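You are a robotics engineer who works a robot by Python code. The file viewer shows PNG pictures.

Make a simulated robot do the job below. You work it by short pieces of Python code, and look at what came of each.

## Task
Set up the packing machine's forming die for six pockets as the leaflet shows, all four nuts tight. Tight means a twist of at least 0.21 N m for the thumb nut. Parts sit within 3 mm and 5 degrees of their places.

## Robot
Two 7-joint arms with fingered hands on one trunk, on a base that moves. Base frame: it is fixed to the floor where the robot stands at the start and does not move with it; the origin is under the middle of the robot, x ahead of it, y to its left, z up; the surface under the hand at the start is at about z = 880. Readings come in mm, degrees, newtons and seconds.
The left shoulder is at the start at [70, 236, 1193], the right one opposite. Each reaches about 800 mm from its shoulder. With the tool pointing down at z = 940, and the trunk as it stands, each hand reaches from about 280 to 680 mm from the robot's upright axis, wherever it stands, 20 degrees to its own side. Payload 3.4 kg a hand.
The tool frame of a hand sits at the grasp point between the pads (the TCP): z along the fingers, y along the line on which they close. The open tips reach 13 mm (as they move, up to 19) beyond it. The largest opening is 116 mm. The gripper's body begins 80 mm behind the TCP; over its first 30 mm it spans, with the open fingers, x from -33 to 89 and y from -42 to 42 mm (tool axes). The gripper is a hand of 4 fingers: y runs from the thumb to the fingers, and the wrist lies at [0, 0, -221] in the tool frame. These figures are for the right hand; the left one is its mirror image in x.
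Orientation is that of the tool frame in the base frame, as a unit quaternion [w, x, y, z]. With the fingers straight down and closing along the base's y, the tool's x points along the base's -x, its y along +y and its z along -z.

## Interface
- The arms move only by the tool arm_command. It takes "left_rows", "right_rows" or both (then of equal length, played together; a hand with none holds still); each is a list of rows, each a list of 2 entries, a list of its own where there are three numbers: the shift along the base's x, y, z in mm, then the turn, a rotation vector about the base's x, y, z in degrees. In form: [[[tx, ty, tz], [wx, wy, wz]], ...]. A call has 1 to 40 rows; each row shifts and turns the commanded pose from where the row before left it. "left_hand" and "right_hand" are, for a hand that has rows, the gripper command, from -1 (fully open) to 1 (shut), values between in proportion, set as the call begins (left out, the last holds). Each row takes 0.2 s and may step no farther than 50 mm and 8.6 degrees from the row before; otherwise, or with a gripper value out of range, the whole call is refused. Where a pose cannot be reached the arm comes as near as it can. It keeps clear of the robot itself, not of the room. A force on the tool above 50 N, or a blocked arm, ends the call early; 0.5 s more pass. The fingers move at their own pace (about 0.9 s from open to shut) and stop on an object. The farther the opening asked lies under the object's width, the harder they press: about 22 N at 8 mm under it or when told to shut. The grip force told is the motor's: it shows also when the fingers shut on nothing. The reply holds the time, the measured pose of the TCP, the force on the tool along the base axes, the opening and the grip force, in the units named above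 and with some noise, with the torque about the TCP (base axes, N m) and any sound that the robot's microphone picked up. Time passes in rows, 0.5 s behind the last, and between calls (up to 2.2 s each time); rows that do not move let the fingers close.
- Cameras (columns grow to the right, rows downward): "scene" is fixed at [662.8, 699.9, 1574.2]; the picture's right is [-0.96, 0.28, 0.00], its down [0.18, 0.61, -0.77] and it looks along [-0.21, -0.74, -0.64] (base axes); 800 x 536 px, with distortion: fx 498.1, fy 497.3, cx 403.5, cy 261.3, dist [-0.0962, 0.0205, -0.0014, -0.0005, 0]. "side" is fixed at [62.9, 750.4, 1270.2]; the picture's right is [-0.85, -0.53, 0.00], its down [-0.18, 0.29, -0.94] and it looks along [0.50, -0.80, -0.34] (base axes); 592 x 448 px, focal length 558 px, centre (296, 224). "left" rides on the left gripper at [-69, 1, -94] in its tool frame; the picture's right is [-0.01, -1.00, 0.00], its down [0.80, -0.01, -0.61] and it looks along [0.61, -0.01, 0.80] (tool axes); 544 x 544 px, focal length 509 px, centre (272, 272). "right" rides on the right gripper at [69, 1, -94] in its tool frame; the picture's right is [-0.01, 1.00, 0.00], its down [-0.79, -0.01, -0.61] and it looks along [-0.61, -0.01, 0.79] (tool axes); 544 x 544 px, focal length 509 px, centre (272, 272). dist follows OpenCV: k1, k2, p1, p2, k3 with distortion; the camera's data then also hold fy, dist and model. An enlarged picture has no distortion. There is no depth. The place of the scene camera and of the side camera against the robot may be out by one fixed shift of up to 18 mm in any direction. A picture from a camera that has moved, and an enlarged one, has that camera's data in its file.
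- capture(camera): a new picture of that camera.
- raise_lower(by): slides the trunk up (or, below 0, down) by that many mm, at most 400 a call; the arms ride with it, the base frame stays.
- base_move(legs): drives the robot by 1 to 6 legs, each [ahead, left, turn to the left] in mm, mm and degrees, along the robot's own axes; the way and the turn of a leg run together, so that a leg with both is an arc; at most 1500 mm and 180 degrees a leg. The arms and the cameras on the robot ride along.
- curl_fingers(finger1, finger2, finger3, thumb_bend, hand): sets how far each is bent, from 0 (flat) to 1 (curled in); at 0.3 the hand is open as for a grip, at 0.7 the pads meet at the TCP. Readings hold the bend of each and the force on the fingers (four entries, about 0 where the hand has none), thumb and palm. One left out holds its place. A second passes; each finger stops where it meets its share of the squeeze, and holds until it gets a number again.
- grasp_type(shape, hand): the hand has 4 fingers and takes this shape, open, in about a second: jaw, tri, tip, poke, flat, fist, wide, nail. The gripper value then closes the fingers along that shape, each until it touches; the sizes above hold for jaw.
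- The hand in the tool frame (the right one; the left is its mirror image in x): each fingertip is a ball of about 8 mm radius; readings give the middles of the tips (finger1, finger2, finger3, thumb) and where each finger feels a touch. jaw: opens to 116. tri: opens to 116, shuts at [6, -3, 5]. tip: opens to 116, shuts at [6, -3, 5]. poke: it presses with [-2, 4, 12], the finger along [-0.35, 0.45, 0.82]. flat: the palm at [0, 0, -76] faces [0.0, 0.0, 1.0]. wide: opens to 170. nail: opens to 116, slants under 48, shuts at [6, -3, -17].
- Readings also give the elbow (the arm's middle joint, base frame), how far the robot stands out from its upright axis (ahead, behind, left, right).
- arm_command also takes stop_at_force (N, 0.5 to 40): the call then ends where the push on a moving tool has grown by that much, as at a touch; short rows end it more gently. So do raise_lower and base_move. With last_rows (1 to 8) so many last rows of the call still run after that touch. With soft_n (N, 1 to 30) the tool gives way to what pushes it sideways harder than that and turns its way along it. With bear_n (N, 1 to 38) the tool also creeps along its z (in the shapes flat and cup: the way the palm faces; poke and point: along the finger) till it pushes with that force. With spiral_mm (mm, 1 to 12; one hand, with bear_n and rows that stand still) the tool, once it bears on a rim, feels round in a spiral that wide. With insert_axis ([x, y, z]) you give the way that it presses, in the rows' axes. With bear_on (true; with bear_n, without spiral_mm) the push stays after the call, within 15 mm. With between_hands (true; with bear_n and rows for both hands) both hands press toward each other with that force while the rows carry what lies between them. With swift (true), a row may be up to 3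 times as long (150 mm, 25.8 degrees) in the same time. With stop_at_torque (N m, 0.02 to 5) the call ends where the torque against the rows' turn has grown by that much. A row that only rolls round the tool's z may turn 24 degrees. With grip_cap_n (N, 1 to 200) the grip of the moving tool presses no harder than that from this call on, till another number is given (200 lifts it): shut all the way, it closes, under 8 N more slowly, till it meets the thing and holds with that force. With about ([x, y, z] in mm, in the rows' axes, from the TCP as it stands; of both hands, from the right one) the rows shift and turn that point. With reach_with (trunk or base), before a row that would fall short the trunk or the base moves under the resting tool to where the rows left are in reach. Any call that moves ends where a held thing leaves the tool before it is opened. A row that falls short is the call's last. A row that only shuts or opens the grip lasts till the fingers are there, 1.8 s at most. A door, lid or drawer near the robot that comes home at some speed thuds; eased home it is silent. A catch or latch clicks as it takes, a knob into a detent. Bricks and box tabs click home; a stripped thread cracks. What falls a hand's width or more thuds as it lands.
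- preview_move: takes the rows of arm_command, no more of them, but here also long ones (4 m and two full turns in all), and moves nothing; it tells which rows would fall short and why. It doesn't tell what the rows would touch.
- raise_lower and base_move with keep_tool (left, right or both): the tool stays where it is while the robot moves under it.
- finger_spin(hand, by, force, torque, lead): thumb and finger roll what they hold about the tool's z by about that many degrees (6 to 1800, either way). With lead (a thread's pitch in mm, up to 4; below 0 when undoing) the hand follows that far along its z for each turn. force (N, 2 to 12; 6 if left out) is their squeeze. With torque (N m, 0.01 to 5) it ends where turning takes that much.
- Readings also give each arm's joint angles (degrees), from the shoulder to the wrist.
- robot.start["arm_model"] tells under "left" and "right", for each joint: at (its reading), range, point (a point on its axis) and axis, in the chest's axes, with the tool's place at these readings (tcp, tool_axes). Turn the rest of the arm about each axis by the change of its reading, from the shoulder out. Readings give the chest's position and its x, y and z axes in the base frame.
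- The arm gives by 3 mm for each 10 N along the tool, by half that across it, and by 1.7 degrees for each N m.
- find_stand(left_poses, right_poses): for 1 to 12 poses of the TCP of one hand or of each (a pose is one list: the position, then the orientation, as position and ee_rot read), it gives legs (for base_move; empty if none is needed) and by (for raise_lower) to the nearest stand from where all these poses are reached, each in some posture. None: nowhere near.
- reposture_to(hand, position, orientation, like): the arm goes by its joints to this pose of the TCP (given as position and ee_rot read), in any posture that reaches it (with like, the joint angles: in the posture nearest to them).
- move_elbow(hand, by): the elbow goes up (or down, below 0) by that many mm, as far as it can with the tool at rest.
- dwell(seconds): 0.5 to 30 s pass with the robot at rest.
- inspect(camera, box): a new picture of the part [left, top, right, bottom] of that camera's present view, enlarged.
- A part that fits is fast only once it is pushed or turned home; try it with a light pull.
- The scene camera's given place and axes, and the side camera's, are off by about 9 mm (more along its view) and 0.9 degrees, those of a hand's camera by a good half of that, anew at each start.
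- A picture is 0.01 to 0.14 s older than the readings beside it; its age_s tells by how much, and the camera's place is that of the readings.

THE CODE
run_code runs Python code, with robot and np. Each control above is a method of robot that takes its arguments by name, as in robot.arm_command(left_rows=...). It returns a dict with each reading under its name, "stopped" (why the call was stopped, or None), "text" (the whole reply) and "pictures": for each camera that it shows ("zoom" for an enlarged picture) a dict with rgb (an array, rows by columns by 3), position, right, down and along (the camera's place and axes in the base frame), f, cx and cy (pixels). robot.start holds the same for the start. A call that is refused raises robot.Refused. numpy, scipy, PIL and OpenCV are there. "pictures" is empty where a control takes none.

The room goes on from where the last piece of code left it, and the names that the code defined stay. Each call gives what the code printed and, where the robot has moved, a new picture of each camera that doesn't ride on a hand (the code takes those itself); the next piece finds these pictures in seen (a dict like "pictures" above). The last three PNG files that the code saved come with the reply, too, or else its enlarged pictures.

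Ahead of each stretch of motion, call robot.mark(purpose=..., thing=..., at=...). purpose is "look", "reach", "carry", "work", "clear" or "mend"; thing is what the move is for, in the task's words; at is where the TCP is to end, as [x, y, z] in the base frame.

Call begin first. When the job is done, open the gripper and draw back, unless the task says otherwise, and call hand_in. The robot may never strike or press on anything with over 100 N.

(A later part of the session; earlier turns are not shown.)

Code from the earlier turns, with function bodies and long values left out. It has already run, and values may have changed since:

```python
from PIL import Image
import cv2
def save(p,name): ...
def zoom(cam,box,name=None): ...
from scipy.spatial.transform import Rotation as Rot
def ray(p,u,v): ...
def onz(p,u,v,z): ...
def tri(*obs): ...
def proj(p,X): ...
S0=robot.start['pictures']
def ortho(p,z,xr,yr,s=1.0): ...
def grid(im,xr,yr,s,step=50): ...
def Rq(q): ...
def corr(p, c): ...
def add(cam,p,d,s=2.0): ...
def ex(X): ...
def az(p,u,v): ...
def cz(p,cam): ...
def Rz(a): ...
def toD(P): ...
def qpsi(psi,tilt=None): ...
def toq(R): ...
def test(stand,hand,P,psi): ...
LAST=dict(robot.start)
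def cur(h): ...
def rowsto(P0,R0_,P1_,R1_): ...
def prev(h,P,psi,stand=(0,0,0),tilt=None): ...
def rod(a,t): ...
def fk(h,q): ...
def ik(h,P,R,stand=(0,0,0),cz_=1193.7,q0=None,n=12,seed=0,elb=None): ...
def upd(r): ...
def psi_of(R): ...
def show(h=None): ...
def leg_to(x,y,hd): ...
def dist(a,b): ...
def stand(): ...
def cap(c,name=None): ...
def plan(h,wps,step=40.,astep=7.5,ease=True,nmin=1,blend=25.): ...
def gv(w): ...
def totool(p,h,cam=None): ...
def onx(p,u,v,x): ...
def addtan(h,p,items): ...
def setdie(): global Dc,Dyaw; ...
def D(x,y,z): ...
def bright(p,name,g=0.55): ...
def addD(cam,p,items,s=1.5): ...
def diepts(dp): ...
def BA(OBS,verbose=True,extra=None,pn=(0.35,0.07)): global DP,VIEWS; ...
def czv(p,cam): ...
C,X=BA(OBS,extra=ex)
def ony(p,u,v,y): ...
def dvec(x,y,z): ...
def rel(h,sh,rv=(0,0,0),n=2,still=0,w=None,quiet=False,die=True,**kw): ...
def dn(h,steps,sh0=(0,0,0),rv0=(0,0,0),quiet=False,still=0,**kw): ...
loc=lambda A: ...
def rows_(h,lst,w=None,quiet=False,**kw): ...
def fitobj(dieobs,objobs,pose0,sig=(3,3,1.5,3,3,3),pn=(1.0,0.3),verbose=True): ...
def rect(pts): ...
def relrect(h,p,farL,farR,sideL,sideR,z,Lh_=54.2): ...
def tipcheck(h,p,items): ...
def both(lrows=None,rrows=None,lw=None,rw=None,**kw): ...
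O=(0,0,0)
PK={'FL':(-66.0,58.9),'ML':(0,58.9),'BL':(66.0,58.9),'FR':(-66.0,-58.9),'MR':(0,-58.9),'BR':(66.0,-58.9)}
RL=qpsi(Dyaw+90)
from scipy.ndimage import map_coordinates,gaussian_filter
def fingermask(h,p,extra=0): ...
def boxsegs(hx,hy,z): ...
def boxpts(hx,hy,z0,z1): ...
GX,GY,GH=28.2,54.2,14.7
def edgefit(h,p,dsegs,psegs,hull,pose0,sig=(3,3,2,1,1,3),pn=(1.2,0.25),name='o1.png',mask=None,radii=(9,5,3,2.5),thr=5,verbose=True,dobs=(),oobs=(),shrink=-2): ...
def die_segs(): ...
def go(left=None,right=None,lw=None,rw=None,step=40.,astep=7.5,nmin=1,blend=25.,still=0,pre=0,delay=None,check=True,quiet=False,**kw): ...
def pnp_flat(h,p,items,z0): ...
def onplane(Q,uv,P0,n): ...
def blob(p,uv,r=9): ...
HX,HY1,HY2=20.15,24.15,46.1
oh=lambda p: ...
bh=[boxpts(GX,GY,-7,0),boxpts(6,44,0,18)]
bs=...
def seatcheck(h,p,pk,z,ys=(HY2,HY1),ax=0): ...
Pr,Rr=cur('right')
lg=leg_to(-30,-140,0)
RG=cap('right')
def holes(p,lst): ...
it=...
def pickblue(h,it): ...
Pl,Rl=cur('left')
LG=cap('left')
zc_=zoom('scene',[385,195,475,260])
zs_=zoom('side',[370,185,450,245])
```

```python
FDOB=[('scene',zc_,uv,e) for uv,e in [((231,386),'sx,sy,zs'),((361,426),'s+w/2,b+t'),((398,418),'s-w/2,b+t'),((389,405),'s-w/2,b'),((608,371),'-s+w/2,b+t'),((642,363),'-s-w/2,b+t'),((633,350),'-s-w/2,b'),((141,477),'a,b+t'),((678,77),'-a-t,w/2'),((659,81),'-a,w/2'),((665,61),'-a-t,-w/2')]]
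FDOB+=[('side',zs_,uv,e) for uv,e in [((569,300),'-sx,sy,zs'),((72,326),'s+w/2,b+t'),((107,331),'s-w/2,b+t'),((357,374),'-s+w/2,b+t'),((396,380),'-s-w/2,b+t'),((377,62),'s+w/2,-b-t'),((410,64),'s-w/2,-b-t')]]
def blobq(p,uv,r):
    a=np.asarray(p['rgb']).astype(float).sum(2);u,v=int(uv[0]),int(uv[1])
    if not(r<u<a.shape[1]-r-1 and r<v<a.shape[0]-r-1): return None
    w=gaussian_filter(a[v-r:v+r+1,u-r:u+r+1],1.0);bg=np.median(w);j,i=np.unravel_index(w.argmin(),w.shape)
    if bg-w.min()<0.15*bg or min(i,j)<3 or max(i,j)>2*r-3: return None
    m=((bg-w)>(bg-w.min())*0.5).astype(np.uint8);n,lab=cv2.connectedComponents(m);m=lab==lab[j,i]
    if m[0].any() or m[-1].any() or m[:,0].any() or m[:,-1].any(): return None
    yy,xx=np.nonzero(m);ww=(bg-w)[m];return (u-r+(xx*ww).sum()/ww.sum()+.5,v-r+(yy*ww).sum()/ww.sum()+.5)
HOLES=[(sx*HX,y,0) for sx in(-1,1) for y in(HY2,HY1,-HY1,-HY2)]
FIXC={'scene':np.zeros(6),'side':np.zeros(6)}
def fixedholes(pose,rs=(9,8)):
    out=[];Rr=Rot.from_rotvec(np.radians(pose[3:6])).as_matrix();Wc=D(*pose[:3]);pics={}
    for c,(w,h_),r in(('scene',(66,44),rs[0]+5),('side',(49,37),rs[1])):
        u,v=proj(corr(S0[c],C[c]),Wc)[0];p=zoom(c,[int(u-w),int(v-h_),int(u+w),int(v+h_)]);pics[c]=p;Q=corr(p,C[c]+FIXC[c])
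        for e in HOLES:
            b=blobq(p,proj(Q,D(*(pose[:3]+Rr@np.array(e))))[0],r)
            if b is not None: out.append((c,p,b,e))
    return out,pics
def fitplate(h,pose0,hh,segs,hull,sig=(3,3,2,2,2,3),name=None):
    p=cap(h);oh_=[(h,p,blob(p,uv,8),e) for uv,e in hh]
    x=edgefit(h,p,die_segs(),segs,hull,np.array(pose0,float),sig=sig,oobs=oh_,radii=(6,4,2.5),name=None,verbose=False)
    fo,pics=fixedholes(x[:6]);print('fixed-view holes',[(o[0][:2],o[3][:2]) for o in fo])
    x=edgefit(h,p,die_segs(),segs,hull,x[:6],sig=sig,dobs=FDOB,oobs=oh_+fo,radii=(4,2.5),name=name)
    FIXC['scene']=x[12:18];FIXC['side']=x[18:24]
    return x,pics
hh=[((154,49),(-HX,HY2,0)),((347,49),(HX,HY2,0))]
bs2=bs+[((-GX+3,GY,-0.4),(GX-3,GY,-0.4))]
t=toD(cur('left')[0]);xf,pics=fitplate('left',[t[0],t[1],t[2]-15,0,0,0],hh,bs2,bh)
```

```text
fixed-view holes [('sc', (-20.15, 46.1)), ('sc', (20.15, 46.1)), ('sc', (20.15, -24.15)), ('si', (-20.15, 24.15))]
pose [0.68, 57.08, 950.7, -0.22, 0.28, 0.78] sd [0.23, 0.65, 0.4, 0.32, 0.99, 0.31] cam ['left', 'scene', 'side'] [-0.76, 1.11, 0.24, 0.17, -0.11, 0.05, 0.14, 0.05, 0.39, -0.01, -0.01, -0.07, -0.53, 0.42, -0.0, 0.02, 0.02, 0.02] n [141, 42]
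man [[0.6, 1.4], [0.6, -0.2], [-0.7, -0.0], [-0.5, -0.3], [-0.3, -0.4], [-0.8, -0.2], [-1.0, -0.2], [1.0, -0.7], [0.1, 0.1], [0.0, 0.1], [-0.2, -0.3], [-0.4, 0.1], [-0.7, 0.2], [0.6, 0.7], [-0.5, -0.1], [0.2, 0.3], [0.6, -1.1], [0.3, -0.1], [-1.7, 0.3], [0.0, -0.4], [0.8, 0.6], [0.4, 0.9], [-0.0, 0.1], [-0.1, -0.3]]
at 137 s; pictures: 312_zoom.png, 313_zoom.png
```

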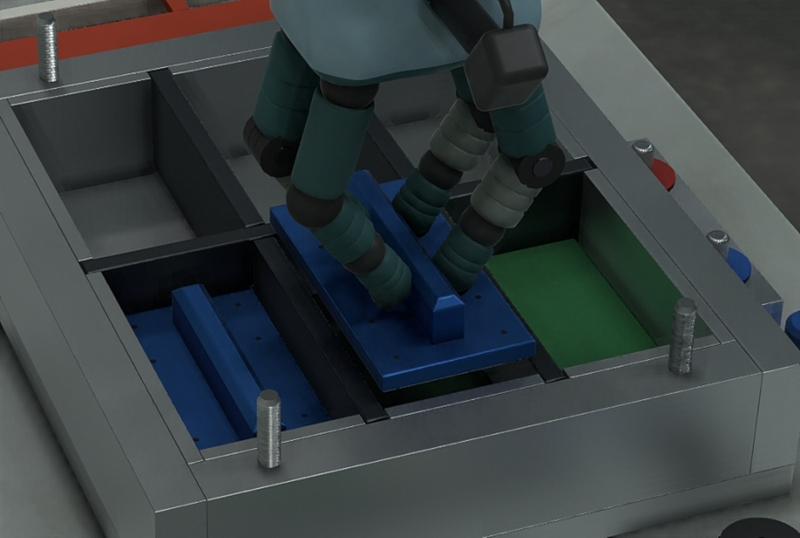

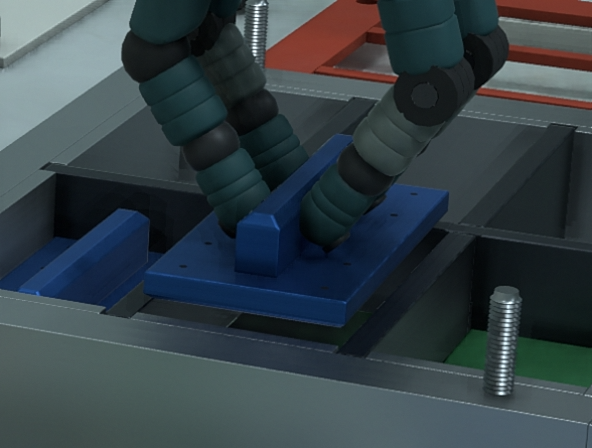

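```python
def nopic(): Image.new('RGB',(8,8)).save('none.png')
def blobq(p,uv,r):
    a=np.asarray(p['rgb']).astype(float).sum(2);u,v=int(uv[0]),int(uv[1]);R_=r+8
    if not(R_<u<a.shape[1]-R_-1 and R_<v<a.shape[0]-R_-1): return None
    w=np.log(a[v-R_:v+R_+1,u-R_:u+R_+1]+10);s=(1.2,2.2) if p['rgb'].shape[1]==592 else (1.6,2.0)
    dg=gaussian_filter(w,(s[0]*2.2,s[1]*2.2))-gaussian_filter(w,s);sub=dg[8:-8,8:-8];j,i=np.unravel_index(sub.argmax(),sub.shape);j+=8;i+=8
    ring=[dg[j+b,i+a_] for a_,b in((7,0),(-7,0),(0,5),(0,-5),(5,4),(-5,4),(5,-4),(-5,-4))]
    if dg[j,i]<0.03 or max(ring)>0.35*dg[j,i] or min(i,j)<=8 or max(i,j)>=2*R_-8: return None
    ww=np.clip(dg[j-3:j+4,i-4:i+5]-0.5*dg[j,i],0,None);yy,xx=np.mgrid[-3:4,-4:5]
    return (u-R_+i+(xx*ww).sum()/ww.sum()+.5,v-R_+j+(yy*ww).sum()/ww.sum()+.5)
def fitplate(h,pose0,hh,segs,hull,sig=(3,3,2,2,2,3),name=None):
    p=cap(h);oh_=[(h,p,blob(p,uv,8),e) for uv,e in hh]
    x=edgefit(h,p,die_segs(),segs,hull,np.array(pose0,float),sig=sig,oobs=oh_,radii=(6,4,2.5),name=None,verbose=False)
    fo,pics=fixedholes(x[:6],rs=(3,7))
    x=edgefit(h,p,die_segs(),segs,hull,x[:6],sig=sig,dobs=FDOB,oobs=oh_+fo,radii=(4,2.5),name=name,verbose=False)
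    Rr=Rot.from_rotvec(np.radians(x[3:6])).as_matrix();ci={h:0,'scene':1,'side':2}
    er=[np.linalg.norm(proj(corr(o[1],C[o[0]]+x[6+6*ci[o[0]]:12+6*ci[o[0]]]),D(*(x[:3]+Rr@np.array(o[3]))))[0]-o[2]) for o in oh_+fo]
    print('pose',np.round(x[:6],2).tolist(),'holes',''.join(o[0][1] for o in oh_+fo),np.round(er,1).tolist())
    FIXC['scene']=x[12:18];FIXC['side']=x[18:24]
    if not name: nopic()
    return x,pics
r=rows_('left',[(-0.25,0.9,-1.7,0.1,-0.1,-0.39)]*2)
xf,pics=fitplate('left',[0.2,58.9,947.3,0,0,0],hh,bs2,bh)
def insert(h,x,tx,ty,depth,lim=1.2,F=4):
    dx,dy=tx-x[0],ty-x[1];print('corr',round(dx,2),round(dy,2),round(-x[5],2))
    assert abs(dx)<lim and abs(dy)<lim*1.5
    st_=[0.2,0.8,1.5,1.5,2,3];rest=depth-sum(st_);n=int(np.ceil(rest/4.5));st_+=[rest/n]*n
    return dn(h,st_,sh0=(dx,dy,0),rv0=(0,0,-x[5]),stop_at_force=F)
r=insert('left',xf,0.15,58.9,xf[2]-922.8)
```

```text
moved(die) [-2.07, 0.53, -2.7] rot [0.39, -0.58, -0.81] TCP(die) [ -0.7  60.2 962.3]
left [ 379.8 -114.3  962.3] psi 92.84 tiltxy [0.4, 0.42] F [0.9, -0.1, -1.6] T [0.0, -0.03, -0.01] w 7.5 g 7.2 q [98.0, 23.0, -100.0, 105.0, -85.0, 82.0, 84.0]
t 138.2 stopped None base [-31.1, -142.3, -0.1] chest [-27.8, -141.1, 1190.8]
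tips [[-19.3, 13.2, 4.3], [19.1, 12.1, 4.6], [18.5, -11.5, 4.4], [-19.1, -9.9, 4.1]] ff [7.6, 5.8, 5.4, 0.0, 8.0, 0.1]
pose [-0.0, 58.19, 947.72, 0.58, -1.04, 0.21] holes eeccccciiiii [1.0, 1.0, 0.7, 1.0, 0.3, 0.7, 0.4, 0.1, 0.8, 0.6, 1.4, 1.5]
corr 0.15 0.71 -0.21
moved(die) [-0.53, 1.23, -23.0] rot [0.08, 0.08, -0.24] TCP(die) [ -1.2  61.4 939.3]
left [ 379.2 -113.1  939.3] psi 92.59 tiltxy [0.31, 0.49] F [0.2, 0.0, -2.2] T [0.01, 0.0, -0.02] w 8.2 g 7.2 q [96.0, 23.0, -101.0, 105.0, -88.0, 80.0, 84.0]
t 140.7 stopped None base [-31.1, -142.3, -0.1] chest [-27.7, -141.0, 1190.8]
at 141 s; pictures: scene, side, none.png
```

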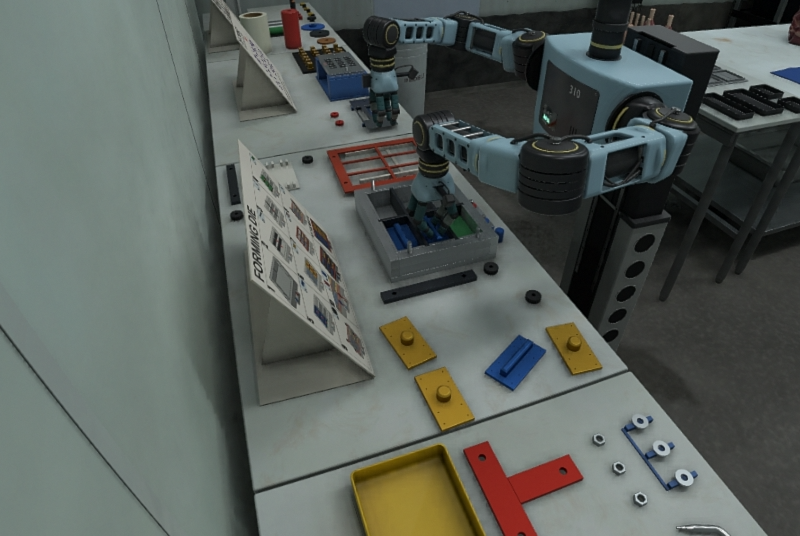

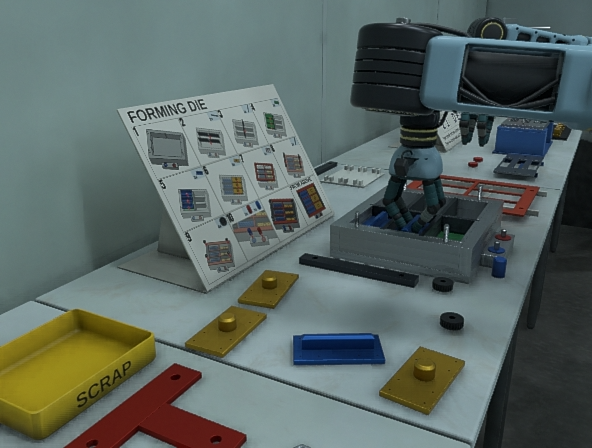

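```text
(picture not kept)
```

```python
robot.mark(purpose='clear',thing='blue insert',at=list(map(float,D(0,58.9,1000))))
r=rows_('left',[(0,0,0)],w=15,quiet=True)
LG=cap('left');it=seatcheck('left',LG,'ML',916.4);bright(LG,'o1.png',0.6)
sp=it[2][0][0]-it[0][0][0];print('hole spacing',sp)
if 175<sp<188:
    robot.mark(purpose='reach',thing='blue insert',at=[340,233,902])
    Pl,Rl=cur('left');Rb=qpsi(32.6)
    r=go(left=[(Pl+[0,0,62],Rl),((365,60,1003),qpsi(65)),((341,225,965),Rb),((340.2,233.3,945),Rb),((340.2,233.3,926),Rb)],step=45,astep=8.2,blend=30)
    LG=cap('left');bright(LG,'o2.png',0.6)
```

```text
[161.  49.] [155.6  43.6]; [173. 144.] [169.6 141.6]; [345.  48.] [341.4  41.8]; [338. 143.] [335.1 139.8]; 
hole spacing 185.80799423018428
left [339.2 233.6 924.5] psi 32.77 tiltxy [-0.14, 0.08] F [-0.8, 0.0, -0.5] T [0.0, 0.02, 0.03] w 15.8 g 0.0 q [92.0, 90.0, -100.0, 122.0, -95.0, 83.0, -25.0]
t 145.2 stopped None base [-31.1, -142.3, -0.1] chest [-29.4, -139.5, 1191.0]
at 145 s; pictures: scene, side, o1.png, o2.png
```

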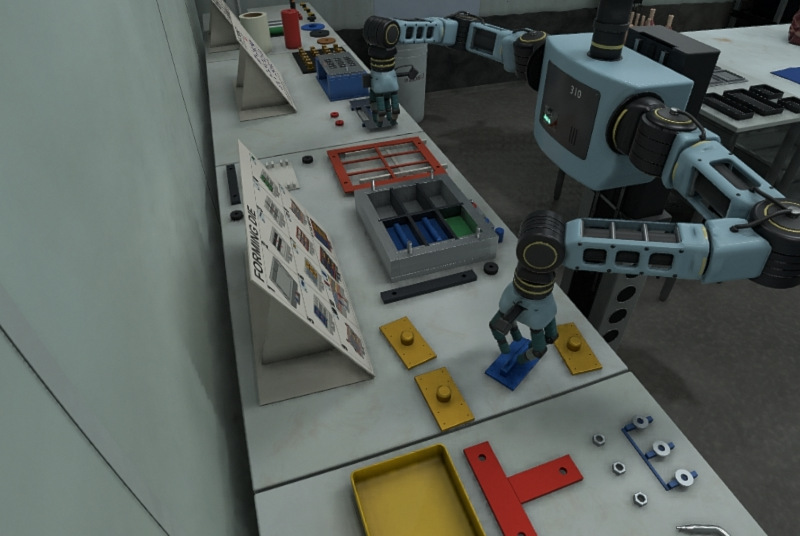

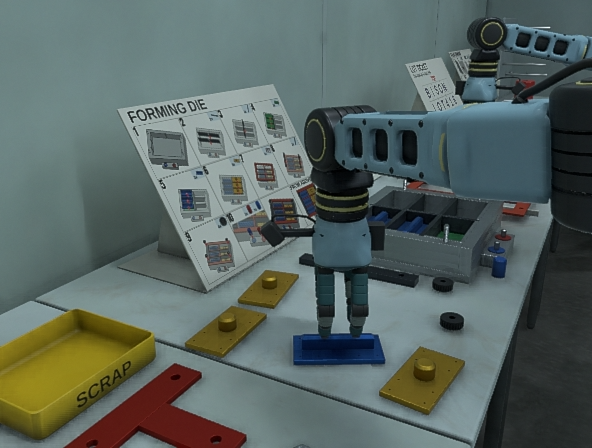

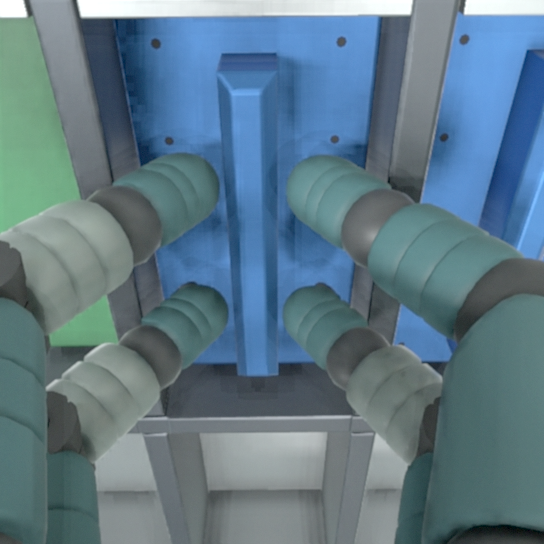

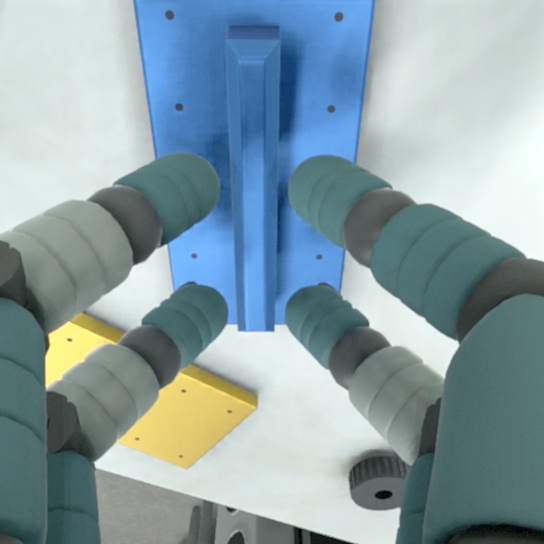

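```python
it=holes(LG,[((170,15),(-HX,HY2,0)),((339,17),(HX,HY2,0)),((179,107),(-HX,HY1,0)),((331,109),(HX,HY1,0)),((194,256),(-HX,-HY1,0)),((319,257),(HX,-HY1,0))])
x=pnp_flat('left',LG,it,887);P,R=cur('left');dl=x[:3]-P;dy_=(x[3]+90-psi_of(R)+90)%180-90;dz=dl[2]+15.8;print(dl,dy_,dz)
assert np.abs(dl[:2]).max()<7 and abs(dy_)<4
both([(dl[0],dl[1],dz*0.33,0,0,dy_),(0,0,dz*0.4),(0,0,dz*0.27)],lw=22)
both([O,O],lw=0,grip_cap_n=7)
assert LAST['left_width']>5
robot.mark(purpose='carry',thing='blue insert',at=list(map(float,D(-66,58.9,938))))
Pl,Rl=cur('left')
r=go(left=[(Pl+[0,0,35],Rl),((330,110,1008),qpsi(65)),(D(-64,85,1012),RL),(D(-66,59.5,992),RL),(D(-66,59.5,966),RL)],step=42,astep=8,blend=30)
LG=cap('left');t=toD(cur('left')[0]);xf,pics=fitplate('left',[t[0],t[1]-1,t[2]-15,0,0,0],hh,bs2,bh,name='o1.png')
```

```text
centre [339.4 232.1 887.7] yaw -57.14 rel [  0.2  -1.5 -36.8] tool [ 0.6 -1.4 36.8] res 0.4
[  0.2  -1.5 -36.8] 0.0906168456568679 -20.952708509100443
left [339.6 230.1 902.5] psi 32.77 tiltxy [-0.14, 0.08] F [0.5, -0.4, 0.0] T [0.01, 0.0, -0.03] w 22.9 g 0.1 q [89.0, 89.0, -102.0, 122.0, -97.0, 79.0, -24.0]
t 146.1 stopped None base [-31.1, -142.3, -0.1] chest [-29.4, -139.4, 1191.0]
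  tips [[-19.1, 18.9, 4.7], [19.4, 18.6, 4.8], [19.0, -19.3, 5.0], [-19.9, -19.1, 4.5]] ff [0.0, 0.0, 0.0, 0.0, 0.1, 0.0]
left [339.5 230.1 902.3] psi 32.77 tiltxy [-0.25, 0.05] F [-0.2, 0.0, 0.3] T [-0.02, -0.01, 0.01] w 10.0 g 7.1 q [89.0, 89.0, -102.0, 122.0, -97.0, 79.0, -24.0]
t 147.6 stopped None base [-31.1, -142.3, -0.1] chest [-29.2, -139.4, 1191.0]
  tips [[-19.1, 14.0, 4.1], [19.1, 12.0, 5.0], [19.0, -11.6, 3.0], [-18.3, -10.2, 4.4]] ff [4.7, 7.0, 6.8, 0.1, 4.8, 0.0]
left [ 314.  -118.5  965.5] psi 93.49 tiltxy [-0.01, 0.32] F [-0.5, 0.1, -1.6] T [0.01, 0.0, -0.02] w 10.4 g 6.9 q [101.0, 24.0, -100.0, 118.0, -84.0, 81.0, 96.0]
t 151.3 stopped None base [-31.1, -142.3, -0.1] chest [-27.0, -140.1, 1188.4]
pose [-65.95, 58.9, 950.47, 0.91, 0.0, 0.7] holes eecccciiiiii [1.3, 0.2, 0.6, 0.4, 1.0, 0.9, 0.9, 0.8, 0.6, 0.5, 0.7, 0.9]
at 151 s; pictures: scene, side, o1.png
```

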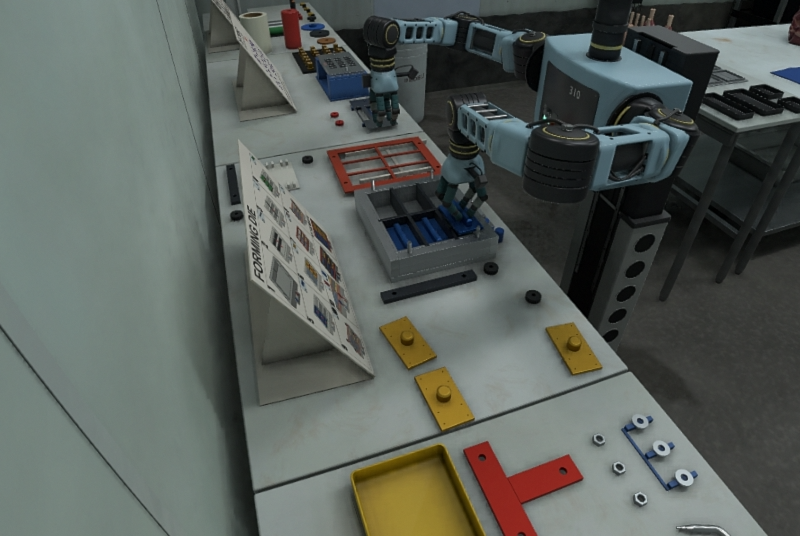

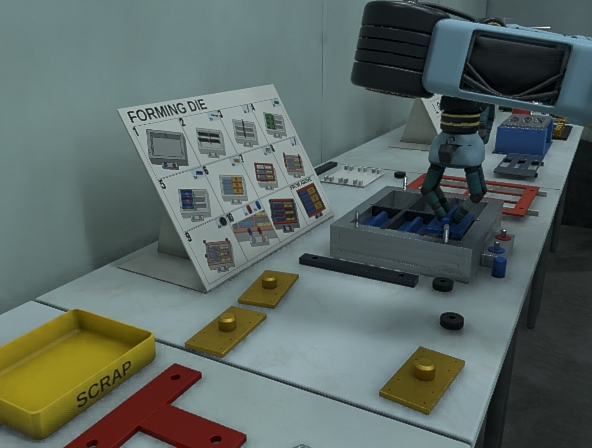

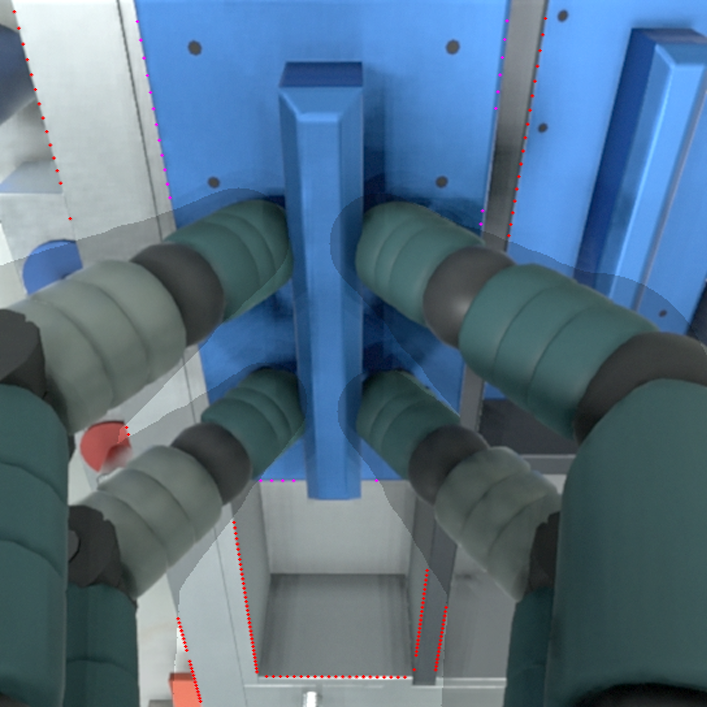

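```python
hh=[((150,36),(-HX,HY2,0)),((348,36),(HX,HY2,0)),((164,140),(-HX,HY1,0)),((340,140),(HX,HY1,0))]
xf,pics=fitplate('left',[-66,59.5,950.5,0,0,0.5],hh,bs,bh)
r=rows_('left',[((-66-xf[0])/2,(58.9-xf[1])/2,-(xf[2]-947.5)/2,0,0,-xf[5]/2)]*2)
xf,pics=fitplate('left',[-66,58.9,947.5,0,0,0],hh,bs,bh)
r=insert('left',xf,-66,58.9,xf[2]-922.8)
```

```text
pose [-65.85, 59.27, 950.77, 0.66, -0.14, 0.81] holes eeeecccciiiiii [1.2, 0.3, 1.3, 0.4, 0.5, 0.2, 0.6, 0.8, 1.1, 0.7, 0.4, 0.5, 0.9, 0.8]
moved(die) [0.06, 1.0, -2.6] rot [-0.08, -0.08, -0.65] TCP(die) [-66.6  61.  962.9]
left [ 314.  -117.5  962.9] psi 92.84 tiltxy [0.08, 0.25] F [-0.3, -0.7, -1.2] T [0.01, -0.01, 0.03] w 10.4 g 6.6 q [101.0, 24.0, -100.0, 118.0, -84.0, 81.0, 96.0]
t 152.2 stopped None base [-31.1, -142.3, -0.1] chest [-26.8, -140.2, 1188.4]
tips [[-19.1, 14.0, 4.1], [19.1, 12.0, 5.0], [19.0, -11.6, 3.0], [-18.3, -10.2, 4.4]] ff [4.3, 6.2, 6.2, 0.1, 4.5, 0.0]
pose [-65.18, 60.27, 948.5, 0.65, -0.53, 0.25] holes eeeecccciiiiii [0.9, 1.1, 0.8, 1.3, 4.9, 0.5, 0.4, 0.7, 1.1, 0.8, 0.4, 0.7, 0.2, 0.4]
corr -0.82 -1.37 -0.25
moved(die) [0.5, -3.24, -25.1] rot [0.09, 0.24, -0.41] TCP(die) [-66.1  57.8 937.8]
left [ 314.7 -120.7  937.8] psi 92.43 tiltxy [-0.17, 0.32] F [0.1, -0.1, -2.3] T [-0.02, 0.04, -0.02] w 10.4 g 7.1 q [98.0, 23.0, -102.0, 118.0, -88.0, 79.0, 96.0]
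t 154.7 stopped None base [-31.1, -142.3, -0.1] chest [-26.9, -140.2, 1188.4]
at 155 s; pictures: scene, side, none.png
```

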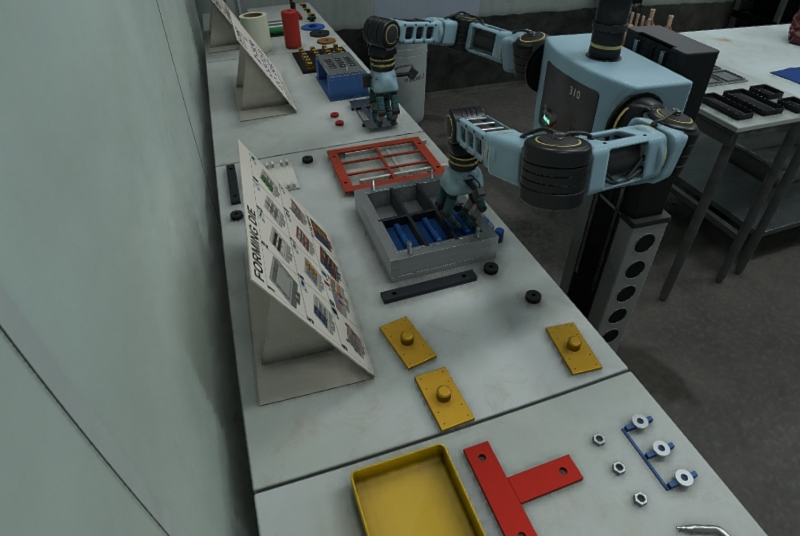

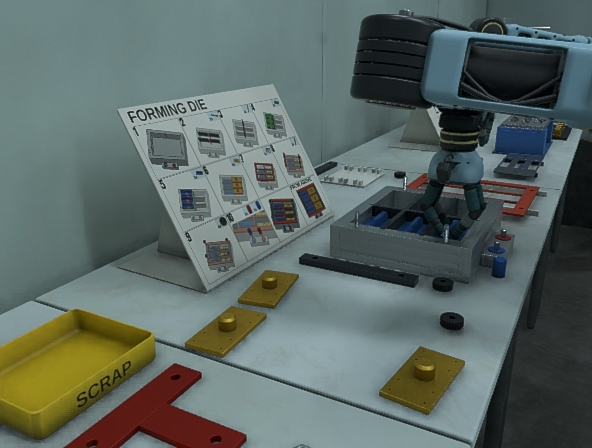

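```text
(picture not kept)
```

```python
robot.mark(purpose='clear',thing='blue insert',at=list(map(float,D(-66,58.9,1000))))
r=rows_('left',[(0,0,0)],w=16,quiet=True)
LG=cap('left');it=seatcheck('left',LG,'FL',916.4);bright(LG,'o1.png',0.6)
sp=it[2][0][0]-it[0][0][0];print('hole spacing',sp)
if 175<sp<191:
    robot.mark(purpose='reach',thing='yellow insert',at=[508,137,903])
    Pl,Rl=cur('left');Ry=qpsi(13.2)
    r=go(left=[(Pl+[0,0,62],Rl),((400,10,1005),qpsi(55)),((500,128,975),Ry)],step=45,astep=8.2,blend=30)
    r=upd(robot.grasp_type(shape='tri',hand='left'));print(LAST['left_fingertips'],LAST['left_bend'],LAST['left_width'])
    r=go(left=[((502,133,935),Ry)],lw=40,step=20);print(LAST['left_fingertips'],LAST['left_bend'],LAST['left_width'])
    LG=cap('left');bright(LG,'o2.png',0.8)
```

```text
[159.  37.] [156.   36.6]; [172. 135.] [169.5 136.2]; [346.  35.] [344.9  34.9]; [339. 133.] [337.8 134.9]; 
hole spacing 188.90982754605045
left [500.6 129.6 976. ] psi 13.55 tiltxy [-0.2, -0.25] F [0.6, -0.2, 0.2] T [-0.03, -0.01, -0.03] w 15.8 g 0.1 q [96.0, 50.0, -97.0, 87.0, -86.0, 87.0, -40.0]
t 159.6 stopped None base [-31.1, -142.3, -0.1] chest [-27.8, -139.2, 1194.2]
[[-18.9, 65.8, 5.0], [18.9, 64.3, 4.8], [18.8, -64.2, 5.1], [-19.5, -64.8, 5.3]] [0.31, 0.31, 0.31, 0.3] 114.9
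left [500.5 131.4 934.8] psi 13.09 tiltxy [-0.34, -0.04] F [0.4, -0.2, -0.4] T [0.0, -0.04, 0.0] w 42.6 g 0.2 q [92.0, 50.0, -99.0, 86.0, -88.0, 82.0, -41.0]
t 161.9 stopped None base [-31.1, -142.3, -0.1] chest [-27.7, -139.2, 1194.2]
[[-19.6, 30.9, 4.9], [19.2, 31.5, 5.2], [19.1, -30.2, 4.7], [-19.2, -29.4, 4.9]] [0.54, 0.54, 0.55, 0.56] 42.6
at 162 s; pictures: scene, side, o1.png, o2.png
```

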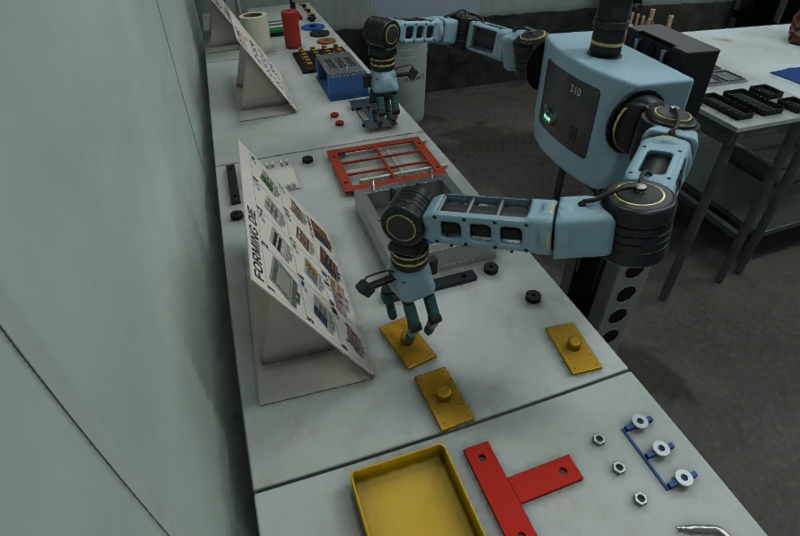

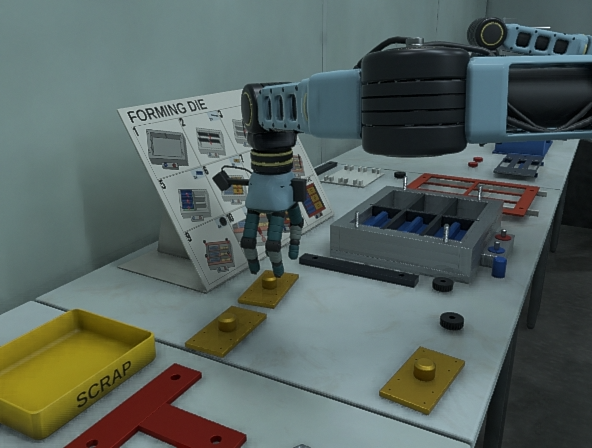

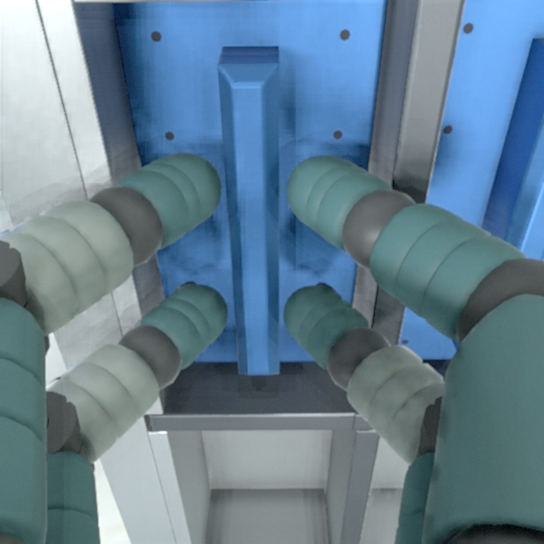

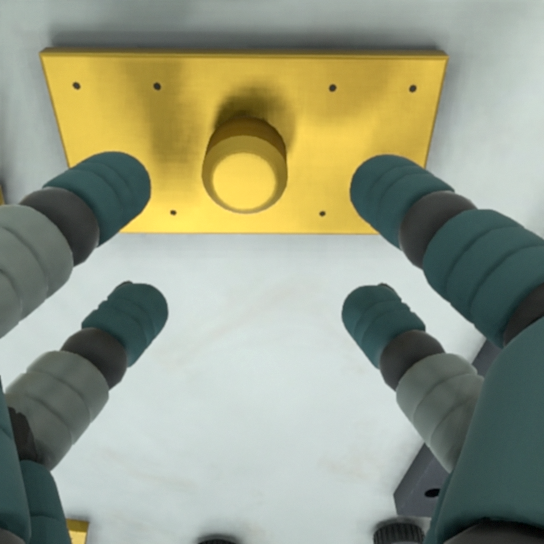

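```python
it=holes(LG,[((76,86),(-HY2,HX,0)),((157,86),(-HY1,HX,0)),((333,88),(HY1,HX,0)),((413,89),(HY2,HX,0)),((173,212),(-HY1,-HX,0)),((323,213),(HY1,-HX,0))])
x=pnp_flat('left',LG,it,887.5);Q=cz(LG,'left');ey=Rz(x[3])@[0,1,0]
print('knob',[Rz(-x[3])@(onplane(Q,uv,x[:3],ey)-x[:3]) for uv in [(202,175),(287,175),(245,181),(213,182),(276,182),(207,148),(286,148)]])
yaw1=x[3]+180;print(yaw1)
def ytcp(c,psi,z): return np.array([c[0],c[1],z])-19*np.array([np.cos(np.radians(psi)),np.sin(np.radians(psi)),0])
tg=ytcp(x,yaw1,925)
r=go(left=[(tg,qpsi(yaw1))],astep=8.4,lw=38)
LG=cap('left');bright(LG,'o1.png',0.8);print(LAST['left_fingertips'])
```

```text
centre [507.9 137.1 887.1] yaw -76.82 rel [  7.4   5.7 -47.7] tool [-8.8  3.8 47.6] res 0.3
knob [array([-12. ,  -0. ,  12.8]), array([11.8, -0. , 12.4]), array([ 0.1,  0. , 16.2]), array([-8.5,  0. , 16.9]), array([ 8.6, -0. , 16.6]), array([-12.3,  -0. ,  -5. ]), array([11.9, -0. , -5.4])]
103.17639619092589
left [512.8 118.3 924.7] psi 103.07 tiltxy [-0.18, 0.14] F [0.3, -0.1, -1.1] T [0.01, -0.02, -0.01] w 37.2 g 0.1 q [90.0, 46.0, -99.0, 82.0, -89.0, 81.0, 49.0]
t 164.8 stopped None base [-31.1, -142.3, -0.1] chest [-28.0, -140.0, 1197.4]
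[[-19.0, 27.1, 5.3], [19.1, 27.0, 5.0], [19.1, -28.0, 4.7], [-18.5, -27.4, 5.0]]
at 165 s; pictures: scene, side, o1.png
```

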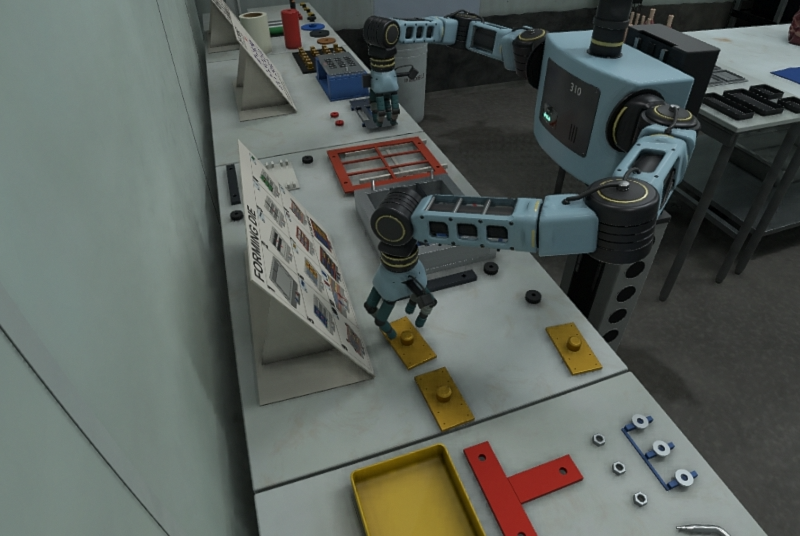

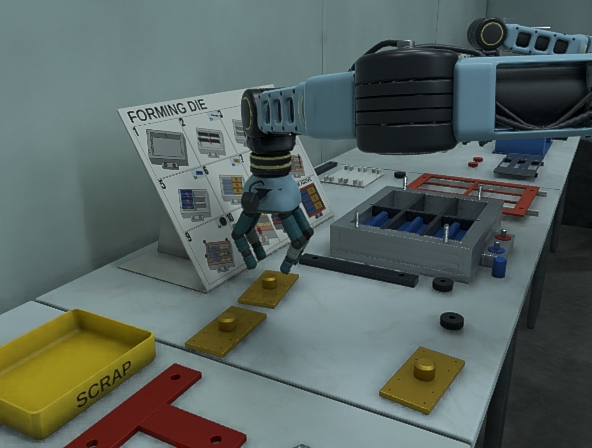

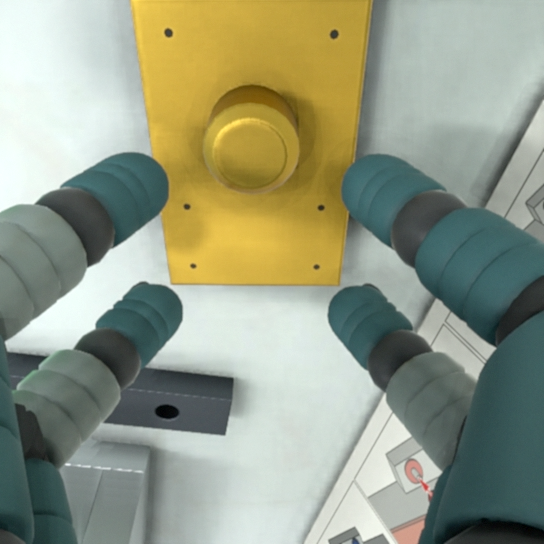

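```python
YH=[((169,33),(-HX,HY1,0)),((334,34),(HX,HY1,0)),((187,207),(-HX,-HY1,0)),((321,208),(HX,-HY1,0)),((193,266),(-HX,-HY2,0)),((317,267),(HX,-HY2,0))]
def pickyellow(it):
    x=pnp_flat('left',cap('left'),it,887.3);P,R=cur('left');psi=x[3]+90;dl=ytcp(x,psi,x[2]+15.6)-P;dy_=(psi-psi_of(R)+90)%180-90;dz=dl[2];print(dl,dy_)
    assert np.abs(dl[:2]).max()<7 and abs(dy_)<4
    both([(dl[0],dl[1],dz*0.3,0,0,dy_),(0,0,dz*0.42),(0,0,dz*0.28)],lw=38)
    both([O,O],lw=14,grip_cap_n=10)
pickyellow(holes(LG,YH))
LG=cap('left');bright(LG,'o1.png',0.8)
if min(LAST['left_finger forces'][0],LAST['left_finger forces'][4])>3:
    robot.mark(purpose='carry',thing='yellow insert',at=list(map(float,D(66,-78,946))))
    both([(0,0,8),(0,0,14),(0,0,14)]);LG=cap('left');bright(LG,'o2.png',0.8)
```

```text
centre [508.3 137.2 887. ] yaw 13.12 rel [ -4.5  18.9 -37.7] tool [-19.3  -0.   37.8] res 0.4
[ -0.2   0.4 -22.1] 0.044216666511985636
left [512.9 119.2 901.1] psi 102.75 tiltxy [-0.18, 0.14] F [0.1, -0.1, -0.3] T [0.0, 0.01, 0.05] w 37.2 g 0.1 q [88.0, 45.0, -100.0, 81.0, -90.0, 79.0, 49.0]
t 165.8 stopped None base [-31.1, -142.3, -0.1] chest [-28.0, -140.0, 1197.4]
  tips [[-19.0, 27.1, 5.3], [19.1, 27.0, 5.0], [19.1, -28.0, 4.7], [-18.5, -27.4, 5.0]] ff [0.0, 0.0, 0.0, 0.0, 0.0, 0.1]
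left [513.1 119.  901.4] psi 102.91 tiltxy [-0.18, 0.14] F [0.6, 0.7, 0.7] T [-0.01, 0.05, 0.01] w 21.2 g 10.3 q [88.0, 45.0, -100.0, 81.0, -90.0, 79.0, 49.0]
t 167.0 stopped None base [-31.1, -142.3, -0.1] chest [-28.0, -140.0, 1197.5]
  tips [[-19.1, 17.6, 3.9], [19.0, 7.1, -0.3], [18.7, -5.8, -0.2], [-19.3, -18.7, 4.4]] ff [8.4, 0.0, 0.1, 0.1, 8.5, 0.1]
left [514.3 120.3 939.2] psi 102.91 tiltxy [-0.18, 0.14] F [0.5, -0.2, -0.8] T [-0.04, -0.02, 0.0] w 21.0 g 9.8 q [91.0, 46.0, -98.0, 83.0, -88.0, 83.0, 49.0]
t 168.3 stopped None base [-31.1, -142.3, -0.1] chest [-27.7, -139.9, 1197.4]
  tips [[-19.6, 18.1, 4.4], [19.0, 7.1, -0.3], [18.7, -5.8, -0.2], [-19.1, -16.7, 3.6]] ff [8.3, 0.0, 0.1, 0.1, 8.2, 0.0]
at 168 s; pictures: scene, side, o1.png, o2.png
```

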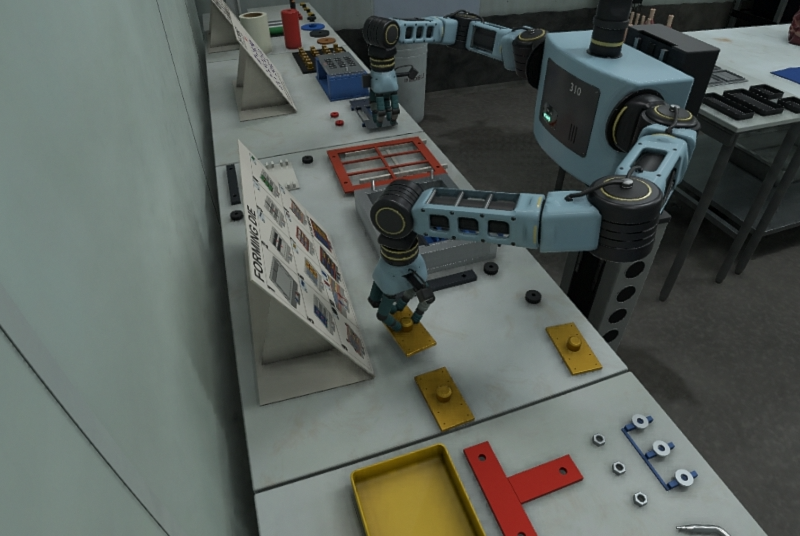

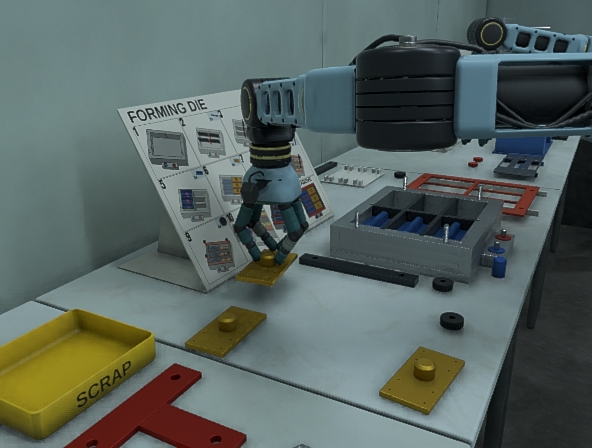

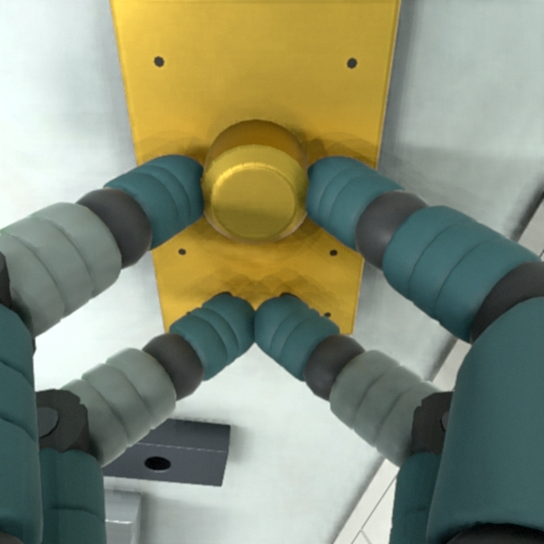

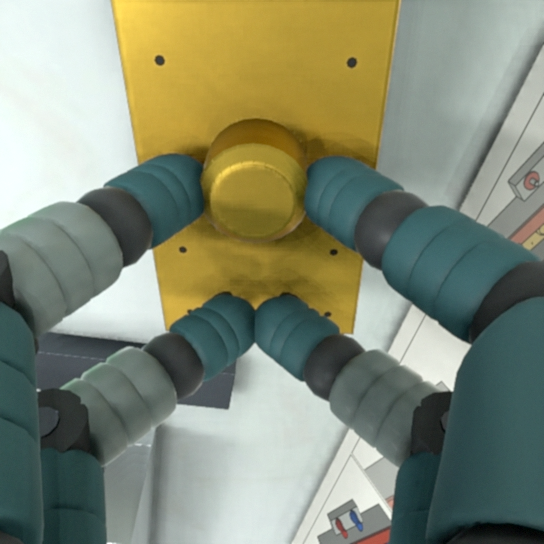

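```python
Pl,Rl=cur('left')
r=go(left=[(Pl+[-5,-5,40],Rl),((470,40,1010),qpsi(98)),(D(66,-60,1008),RL),(D(66,-77.9,990),RL),(D(66,-77.9,966),RL)],step=42,blend=30)
hh=[((160,60),(-HX,HY1,0)),((352,62),(HX,HY1,0)),((183,250),(-HX,-HY1,0)),((333,252),(HX,-HY1,0))]
yh=[boxpts(GX,GY,-7,0),boxpts(12,12,0,16)]
ys=[((-GX,5,-0.4),(-GX,36,-0.4)),((GX,5,-0.4),(GX,36,-0.4)),((-GX,-52,-0.4),(-GX,-22,-0.4)),((GX,-52,-0.4),(GX,-22,-0.4))]
t=toD(cur('left')[0]);xf,pics=fitplate('left',[t[0],t[1]+19,t[2]-14.5,0,0,0],hh,ys,yh,name='o1.png');bright(pics['scene'],'o2.png',0.7)
```

```text
left [ 453.5 -250.5  964.8] psi 93.73 tiltxy [0.08, 0.08] F [0.9, 0.7, -1.8] T [-0.05, 0.03, -0.04] w 21.0 g 9.8 q [93.0, -10.0, -96.0, 56.0, -85.0, 86.0, 70.0]
t 171.4 stopped None base [-31.1, -142.3, -0.1] chest [-26.6, -140.5, 1193.2]
pose [64.7, -62.39, 950.39, 0.17, -0.48, 1.07] holes eeeeccccciiiiii [1.1, 0.4, 0.8, 0.3, 0.7, 0.9, 0.5, 0.1, 0.4, 0.5, 0.3, 0.3, 0.1, 0.6, 0.7]
at 171 s; pictures: scene, side, o1.png, o2.png
```

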